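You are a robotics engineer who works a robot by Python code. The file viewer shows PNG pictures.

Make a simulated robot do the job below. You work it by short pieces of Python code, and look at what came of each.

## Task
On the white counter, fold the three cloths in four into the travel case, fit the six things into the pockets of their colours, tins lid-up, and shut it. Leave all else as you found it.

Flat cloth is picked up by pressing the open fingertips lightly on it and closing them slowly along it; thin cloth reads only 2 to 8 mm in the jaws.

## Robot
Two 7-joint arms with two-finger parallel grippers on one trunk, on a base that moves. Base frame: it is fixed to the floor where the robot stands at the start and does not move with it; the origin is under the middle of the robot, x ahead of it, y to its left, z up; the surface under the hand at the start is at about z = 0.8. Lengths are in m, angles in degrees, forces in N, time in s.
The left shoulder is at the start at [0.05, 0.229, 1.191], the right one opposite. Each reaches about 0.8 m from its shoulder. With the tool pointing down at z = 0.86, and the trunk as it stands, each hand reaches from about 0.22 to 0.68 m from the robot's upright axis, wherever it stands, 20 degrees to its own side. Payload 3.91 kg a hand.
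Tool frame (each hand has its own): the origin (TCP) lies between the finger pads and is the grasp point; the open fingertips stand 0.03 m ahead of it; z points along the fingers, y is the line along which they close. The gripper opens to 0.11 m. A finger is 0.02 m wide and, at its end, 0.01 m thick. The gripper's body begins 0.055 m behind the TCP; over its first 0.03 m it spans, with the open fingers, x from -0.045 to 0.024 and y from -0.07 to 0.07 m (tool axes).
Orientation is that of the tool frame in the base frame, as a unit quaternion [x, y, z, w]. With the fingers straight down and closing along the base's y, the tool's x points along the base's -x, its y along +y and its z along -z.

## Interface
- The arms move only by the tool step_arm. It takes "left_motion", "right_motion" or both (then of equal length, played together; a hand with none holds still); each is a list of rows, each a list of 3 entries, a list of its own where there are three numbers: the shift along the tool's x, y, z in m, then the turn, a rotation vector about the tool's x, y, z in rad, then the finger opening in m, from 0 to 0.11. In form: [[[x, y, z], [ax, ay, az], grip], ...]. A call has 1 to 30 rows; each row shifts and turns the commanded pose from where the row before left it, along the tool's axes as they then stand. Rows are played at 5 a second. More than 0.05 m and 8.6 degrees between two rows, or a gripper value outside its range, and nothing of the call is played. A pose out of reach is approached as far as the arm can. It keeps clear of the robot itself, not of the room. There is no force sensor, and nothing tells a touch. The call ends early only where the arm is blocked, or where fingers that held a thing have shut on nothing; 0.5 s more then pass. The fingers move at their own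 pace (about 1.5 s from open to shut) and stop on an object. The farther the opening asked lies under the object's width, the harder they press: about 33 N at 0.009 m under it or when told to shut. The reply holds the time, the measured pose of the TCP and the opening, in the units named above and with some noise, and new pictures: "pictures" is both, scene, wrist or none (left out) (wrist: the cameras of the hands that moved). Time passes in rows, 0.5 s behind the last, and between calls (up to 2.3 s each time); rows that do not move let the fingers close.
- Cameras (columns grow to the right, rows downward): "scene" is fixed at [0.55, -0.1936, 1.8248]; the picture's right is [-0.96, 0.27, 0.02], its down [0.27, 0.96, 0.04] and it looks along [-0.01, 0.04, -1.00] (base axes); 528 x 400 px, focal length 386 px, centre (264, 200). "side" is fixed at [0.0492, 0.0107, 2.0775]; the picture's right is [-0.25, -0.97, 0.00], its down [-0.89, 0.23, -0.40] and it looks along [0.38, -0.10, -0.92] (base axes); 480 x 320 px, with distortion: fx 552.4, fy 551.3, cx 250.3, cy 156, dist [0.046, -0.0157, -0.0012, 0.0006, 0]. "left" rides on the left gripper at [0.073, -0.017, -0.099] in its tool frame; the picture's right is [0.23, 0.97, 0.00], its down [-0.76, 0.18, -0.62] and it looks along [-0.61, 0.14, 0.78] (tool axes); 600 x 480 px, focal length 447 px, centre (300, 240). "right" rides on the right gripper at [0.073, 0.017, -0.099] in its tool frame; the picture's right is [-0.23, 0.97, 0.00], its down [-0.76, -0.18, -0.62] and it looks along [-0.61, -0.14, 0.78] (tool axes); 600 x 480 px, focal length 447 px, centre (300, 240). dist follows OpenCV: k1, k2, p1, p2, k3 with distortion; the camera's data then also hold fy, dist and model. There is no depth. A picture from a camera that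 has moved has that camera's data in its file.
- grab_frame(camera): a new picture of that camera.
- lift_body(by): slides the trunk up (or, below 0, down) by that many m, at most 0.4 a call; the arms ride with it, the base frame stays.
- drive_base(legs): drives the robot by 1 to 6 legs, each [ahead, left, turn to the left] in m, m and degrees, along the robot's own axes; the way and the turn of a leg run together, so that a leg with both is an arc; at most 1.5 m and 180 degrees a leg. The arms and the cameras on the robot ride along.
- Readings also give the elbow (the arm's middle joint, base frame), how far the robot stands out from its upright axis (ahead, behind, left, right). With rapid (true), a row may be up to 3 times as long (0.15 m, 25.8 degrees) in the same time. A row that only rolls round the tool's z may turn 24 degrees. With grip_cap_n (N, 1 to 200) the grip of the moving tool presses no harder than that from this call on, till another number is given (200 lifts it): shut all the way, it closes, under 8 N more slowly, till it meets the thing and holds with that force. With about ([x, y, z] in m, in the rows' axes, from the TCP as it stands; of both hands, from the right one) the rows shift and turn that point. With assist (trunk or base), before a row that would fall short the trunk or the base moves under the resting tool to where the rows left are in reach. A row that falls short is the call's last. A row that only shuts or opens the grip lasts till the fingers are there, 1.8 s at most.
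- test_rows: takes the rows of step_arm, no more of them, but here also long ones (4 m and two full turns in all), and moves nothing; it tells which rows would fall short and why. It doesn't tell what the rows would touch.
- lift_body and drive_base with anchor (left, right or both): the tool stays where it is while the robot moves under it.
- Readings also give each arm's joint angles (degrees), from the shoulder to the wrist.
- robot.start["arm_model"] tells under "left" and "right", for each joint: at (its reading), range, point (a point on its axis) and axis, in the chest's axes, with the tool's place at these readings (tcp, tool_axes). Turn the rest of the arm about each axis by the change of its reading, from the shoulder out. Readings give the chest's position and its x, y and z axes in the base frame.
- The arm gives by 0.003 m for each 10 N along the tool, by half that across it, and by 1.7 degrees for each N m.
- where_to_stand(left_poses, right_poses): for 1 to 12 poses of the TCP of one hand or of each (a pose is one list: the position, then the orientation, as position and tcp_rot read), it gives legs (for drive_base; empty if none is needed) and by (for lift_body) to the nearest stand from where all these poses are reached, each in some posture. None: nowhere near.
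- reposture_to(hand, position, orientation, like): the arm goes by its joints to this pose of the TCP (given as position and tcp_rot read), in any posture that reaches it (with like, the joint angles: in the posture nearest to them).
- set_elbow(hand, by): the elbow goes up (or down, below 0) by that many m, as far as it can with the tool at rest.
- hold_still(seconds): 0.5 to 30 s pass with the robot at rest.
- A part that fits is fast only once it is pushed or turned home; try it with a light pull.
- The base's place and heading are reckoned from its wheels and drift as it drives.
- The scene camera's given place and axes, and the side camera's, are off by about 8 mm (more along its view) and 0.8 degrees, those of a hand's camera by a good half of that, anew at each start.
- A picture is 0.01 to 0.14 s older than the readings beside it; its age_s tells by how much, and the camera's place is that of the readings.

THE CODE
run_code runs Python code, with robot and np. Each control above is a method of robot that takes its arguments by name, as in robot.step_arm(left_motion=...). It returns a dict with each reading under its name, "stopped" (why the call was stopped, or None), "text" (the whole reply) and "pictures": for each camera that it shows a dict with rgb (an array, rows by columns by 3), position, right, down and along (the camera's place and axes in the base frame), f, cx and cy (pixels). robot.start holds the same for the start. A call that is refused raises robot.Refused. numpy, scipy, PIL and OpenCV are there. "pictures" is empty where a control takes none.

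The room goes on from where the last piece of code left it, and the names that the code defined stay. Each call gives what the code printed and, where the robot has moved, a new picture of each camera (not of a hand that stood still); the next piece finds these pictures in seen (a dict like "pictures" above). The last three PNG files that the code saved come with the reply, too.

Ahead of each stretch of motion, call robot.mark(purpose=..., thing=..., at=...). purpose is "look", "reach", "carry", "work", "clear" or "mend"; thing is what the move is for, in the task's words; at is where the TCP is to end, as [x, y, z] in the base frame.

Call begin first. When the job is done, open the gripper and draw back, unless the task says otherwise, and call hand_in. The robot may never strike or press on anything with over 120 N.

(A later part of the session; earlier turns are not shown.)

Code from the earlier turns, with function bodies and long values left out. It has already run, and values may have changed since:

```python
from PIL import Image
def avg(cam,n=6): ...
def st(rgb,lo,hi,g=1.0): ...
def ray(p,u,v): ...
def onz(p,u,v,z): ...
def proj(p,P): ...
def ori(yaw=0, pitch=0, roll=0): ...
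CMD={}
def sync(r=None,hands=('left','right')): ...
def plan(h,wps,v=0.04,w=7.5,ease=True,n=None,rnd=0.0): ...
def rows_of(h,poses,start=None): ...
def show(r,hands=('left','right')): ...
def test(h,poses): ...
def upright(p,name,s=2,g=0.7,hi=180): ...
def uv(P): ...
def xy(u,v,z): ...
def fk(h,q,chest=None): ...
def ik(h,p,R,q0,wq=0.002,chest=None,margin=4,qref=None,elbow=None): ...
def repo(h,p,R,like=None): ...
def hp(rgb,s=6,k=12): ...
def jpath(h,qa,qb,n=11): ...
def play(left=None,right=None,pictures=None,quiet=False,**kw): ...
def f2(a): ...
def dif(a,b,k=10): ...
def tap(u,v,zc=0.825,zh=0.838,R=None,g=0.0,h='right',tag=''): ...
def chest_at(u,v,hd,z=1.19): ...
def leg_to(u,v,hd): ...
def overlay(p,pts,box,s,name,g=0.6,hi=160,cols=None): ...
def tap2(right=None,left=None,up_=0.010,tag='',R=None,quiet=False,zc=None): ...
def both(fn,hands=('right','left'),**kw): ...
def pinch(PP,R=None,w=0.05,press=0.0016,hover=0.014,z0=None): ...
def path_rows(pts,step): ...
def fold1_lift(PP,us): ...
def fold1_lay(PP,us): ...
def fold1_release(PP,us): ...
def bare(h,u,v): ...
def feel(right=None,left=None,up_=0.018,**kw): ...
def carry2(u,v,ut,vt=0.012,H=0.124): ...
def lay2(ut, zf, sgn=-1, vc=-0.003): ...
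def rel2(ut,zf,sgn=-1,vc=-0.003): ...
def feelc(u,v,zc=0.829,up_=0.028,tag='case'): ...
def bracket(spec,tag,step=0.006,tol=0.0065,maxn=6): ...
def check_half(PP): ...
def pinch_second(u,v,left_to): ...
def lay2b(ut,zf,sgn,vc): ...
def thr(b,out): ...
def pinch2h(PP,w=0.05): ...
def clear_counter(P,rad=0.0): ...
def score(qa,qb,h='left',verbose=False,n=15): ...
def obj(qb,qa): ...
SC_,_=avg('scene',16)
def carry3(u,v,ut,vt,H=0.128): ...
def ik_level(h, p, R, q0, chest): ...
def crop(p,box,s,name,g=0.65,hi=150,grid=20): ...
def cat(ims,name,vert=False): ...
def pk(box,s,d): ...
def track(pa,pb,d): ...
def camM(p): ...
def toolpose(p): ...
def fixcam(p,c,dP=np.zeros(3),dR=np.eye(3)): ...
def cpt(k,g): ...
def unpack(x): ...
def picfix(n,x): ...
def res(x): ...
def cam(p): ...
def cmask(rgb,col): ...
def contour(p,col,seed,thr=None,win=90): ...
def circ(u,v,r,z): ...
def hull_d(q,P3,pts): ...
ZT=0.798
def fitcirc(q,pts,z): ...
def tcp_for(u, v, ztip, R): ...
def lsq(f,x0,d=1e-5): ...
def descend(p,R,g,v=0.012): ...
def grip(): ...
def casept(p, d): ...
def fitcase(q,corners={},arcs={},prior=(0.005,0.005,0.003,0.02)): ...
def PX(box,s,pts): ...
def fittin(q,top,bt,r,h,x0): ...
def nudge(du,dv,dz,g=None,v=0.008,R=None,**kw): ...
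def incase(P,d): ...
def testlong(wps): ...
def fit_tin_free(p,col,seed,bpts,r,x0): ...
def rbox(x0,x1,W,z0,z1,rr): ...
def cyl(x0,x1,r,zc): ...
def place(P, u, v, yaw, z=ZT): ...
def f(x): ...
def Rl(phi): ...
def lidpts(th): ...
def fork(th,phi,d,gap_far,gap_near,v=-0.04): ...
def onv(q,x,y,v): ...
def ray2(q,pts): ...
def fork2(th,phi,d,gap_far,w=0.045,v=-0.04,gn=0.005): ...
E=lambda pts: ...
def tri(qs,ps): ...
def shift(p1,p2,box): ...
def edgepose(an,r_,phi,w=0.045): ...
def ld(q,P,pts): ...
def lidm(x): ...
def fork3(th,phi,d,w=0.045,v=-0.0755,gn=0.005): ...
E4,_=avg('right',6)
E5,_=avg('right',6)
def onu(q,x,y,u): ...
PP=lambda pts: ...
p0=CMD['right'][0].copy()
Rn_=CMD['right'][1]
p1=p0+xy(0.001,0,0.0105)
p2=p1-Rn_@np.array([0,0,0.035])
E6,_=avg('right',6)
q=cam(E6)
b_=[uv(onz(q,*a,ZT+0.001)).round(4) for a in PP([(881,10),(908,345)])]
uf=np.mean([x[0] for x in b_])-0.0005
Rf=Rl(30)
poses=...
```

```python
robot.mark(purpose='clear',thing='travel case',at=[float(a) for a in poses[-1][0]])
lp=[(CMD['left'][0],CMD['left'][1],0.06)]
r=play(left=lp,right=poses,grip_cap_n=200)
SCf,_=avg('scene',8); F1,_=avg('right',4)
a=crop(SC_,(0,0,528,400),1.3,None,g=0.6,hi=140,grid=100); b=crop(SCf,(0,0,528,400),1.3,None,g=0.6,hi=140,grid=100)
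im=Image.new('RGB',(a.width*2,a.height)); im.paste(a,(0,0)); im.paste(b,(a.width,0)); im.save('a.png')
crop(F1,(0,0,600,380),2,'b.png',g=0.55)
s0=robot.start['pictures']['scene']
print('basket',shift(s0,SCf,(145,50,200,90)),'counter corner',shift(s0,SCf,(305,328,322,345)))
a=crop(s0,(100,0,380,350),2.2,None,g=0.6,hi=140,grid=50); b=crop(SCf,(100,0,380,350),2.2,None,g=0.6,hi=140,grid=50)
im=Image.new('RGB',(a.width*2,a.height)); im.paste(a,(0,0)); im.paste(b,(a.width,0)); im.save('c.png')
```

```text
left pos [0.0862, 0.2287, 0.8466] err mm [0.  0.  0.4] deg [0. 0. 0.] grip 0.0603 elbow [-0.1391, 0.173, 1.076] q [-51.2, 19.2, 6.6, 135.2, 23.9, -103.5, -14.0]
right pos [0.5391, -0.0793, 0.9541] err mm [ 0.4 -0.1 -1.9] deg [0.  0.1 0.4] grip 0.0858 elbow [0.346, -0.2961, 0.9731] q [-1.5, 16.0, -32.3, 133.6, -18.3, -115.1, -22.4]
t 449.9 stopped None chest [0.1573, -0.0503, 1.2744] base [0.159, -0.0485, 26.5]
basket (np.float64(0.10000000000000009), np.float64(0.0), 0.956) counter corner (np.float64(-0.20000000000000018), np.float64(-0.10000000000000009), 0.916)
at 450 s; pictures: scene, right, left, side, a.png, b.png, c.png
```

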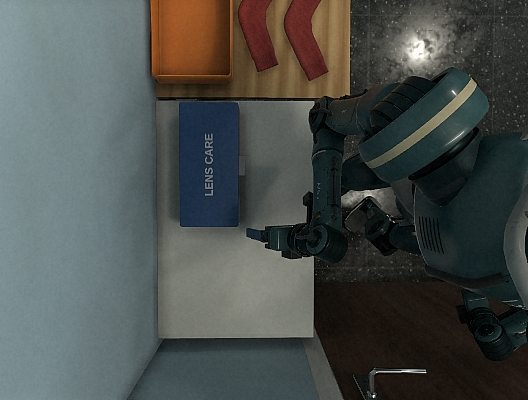

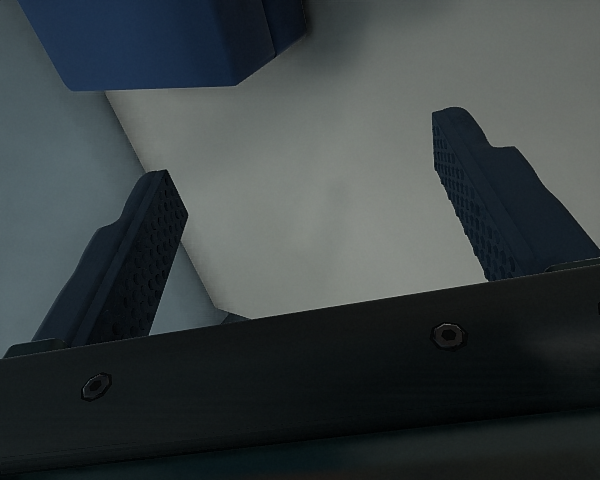

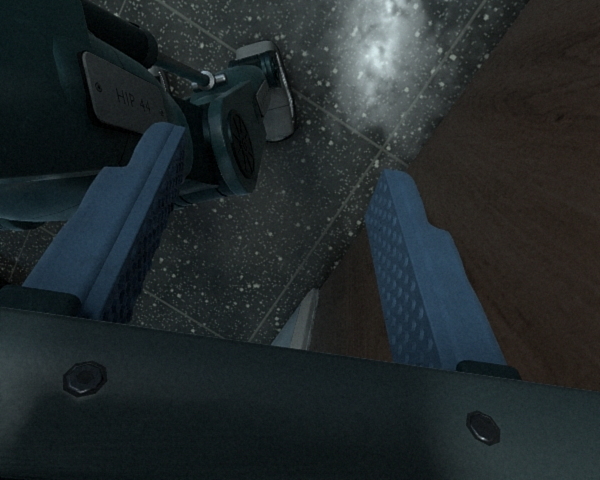

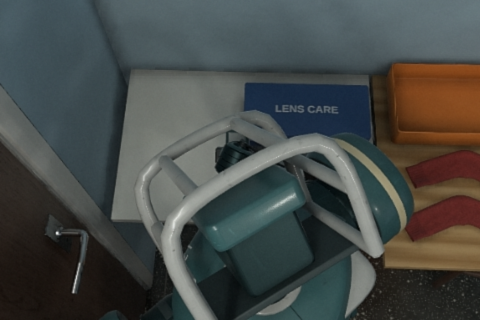

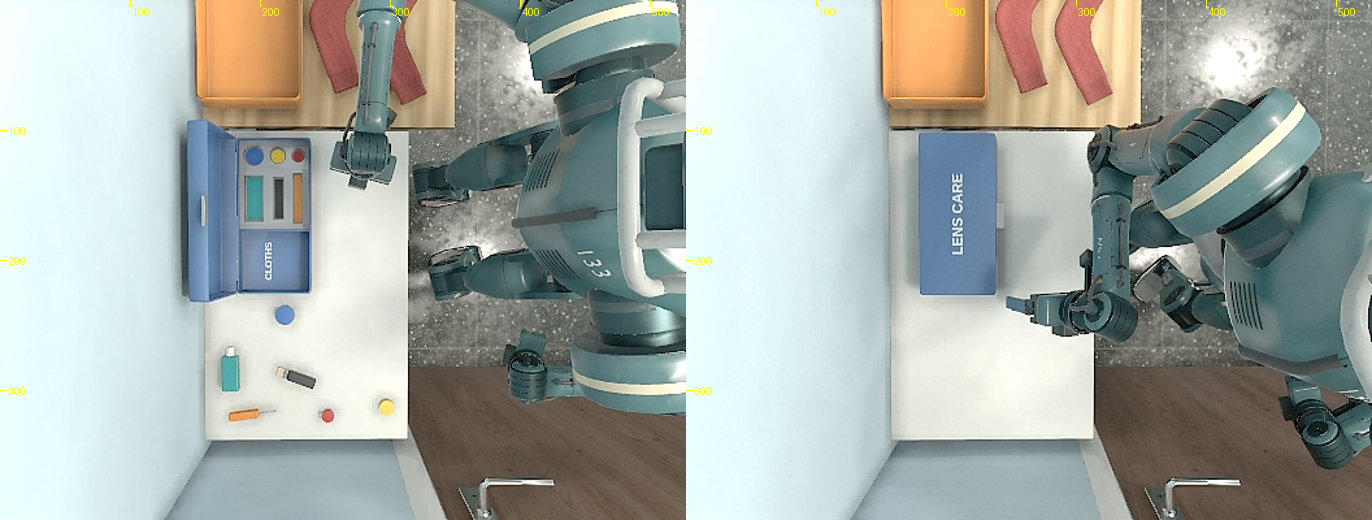

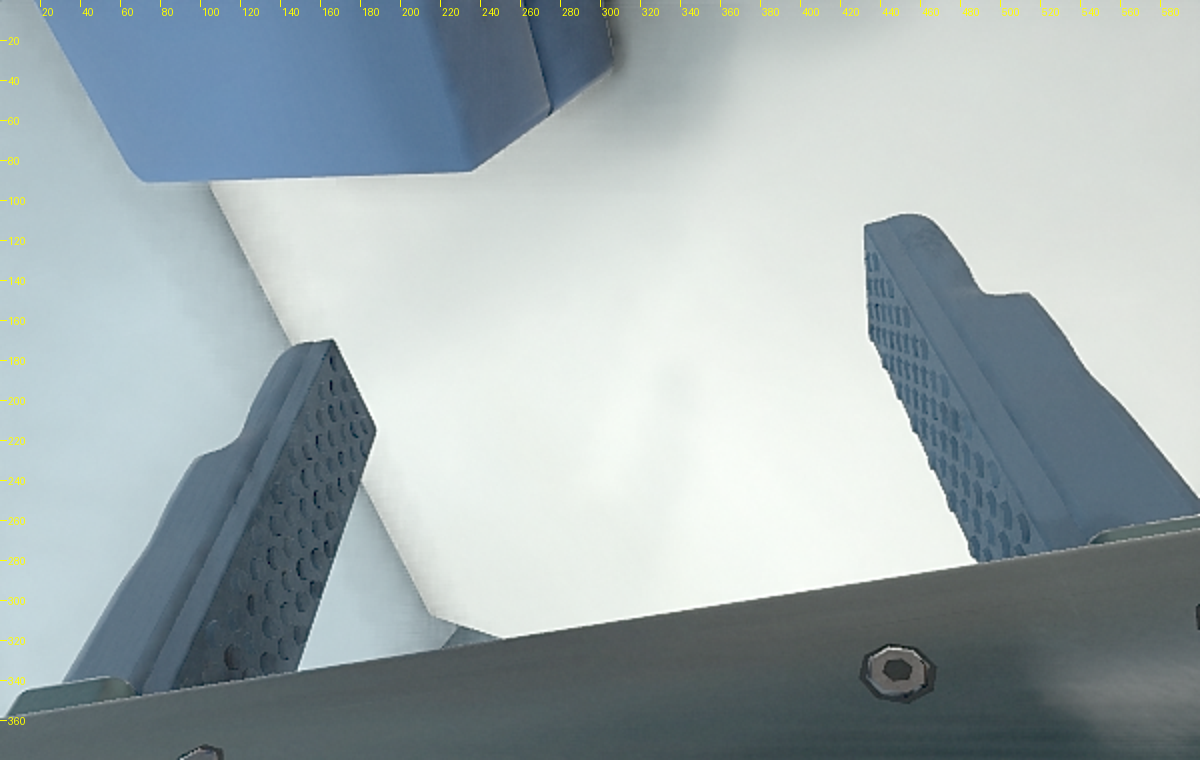

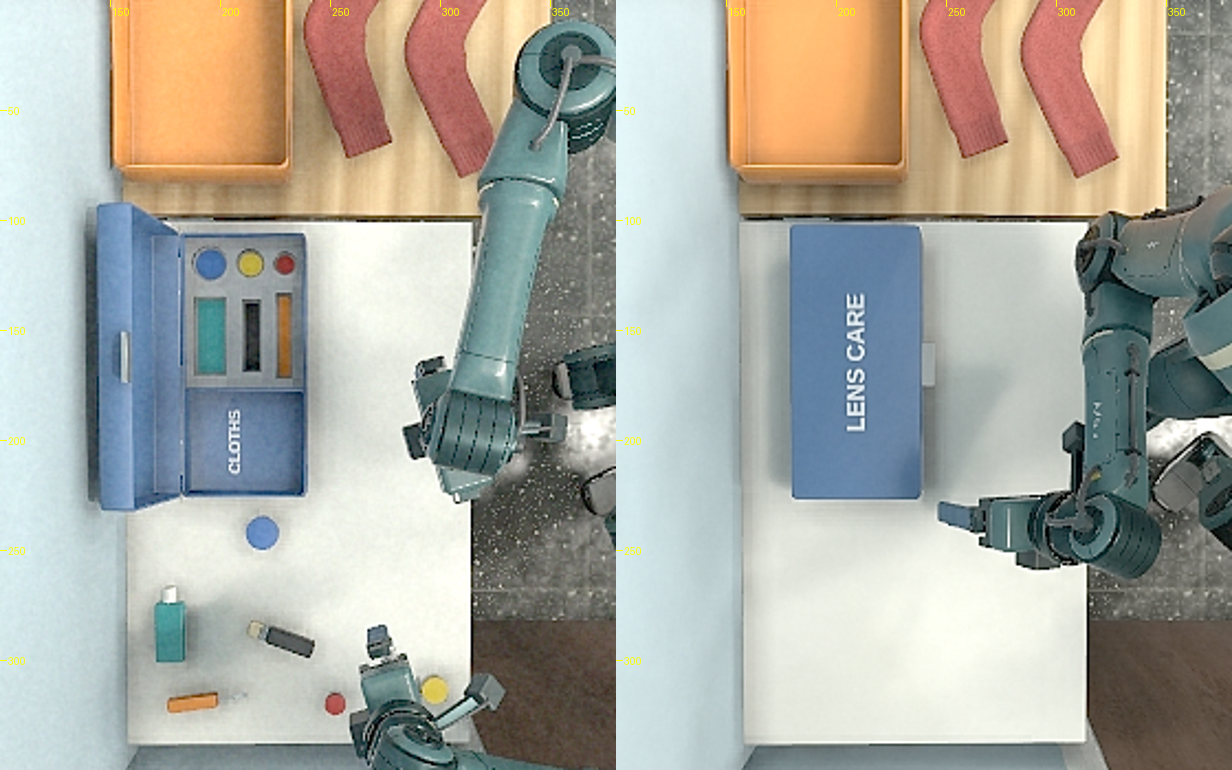

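Request:
hand_in()

```text
Handed in.
```

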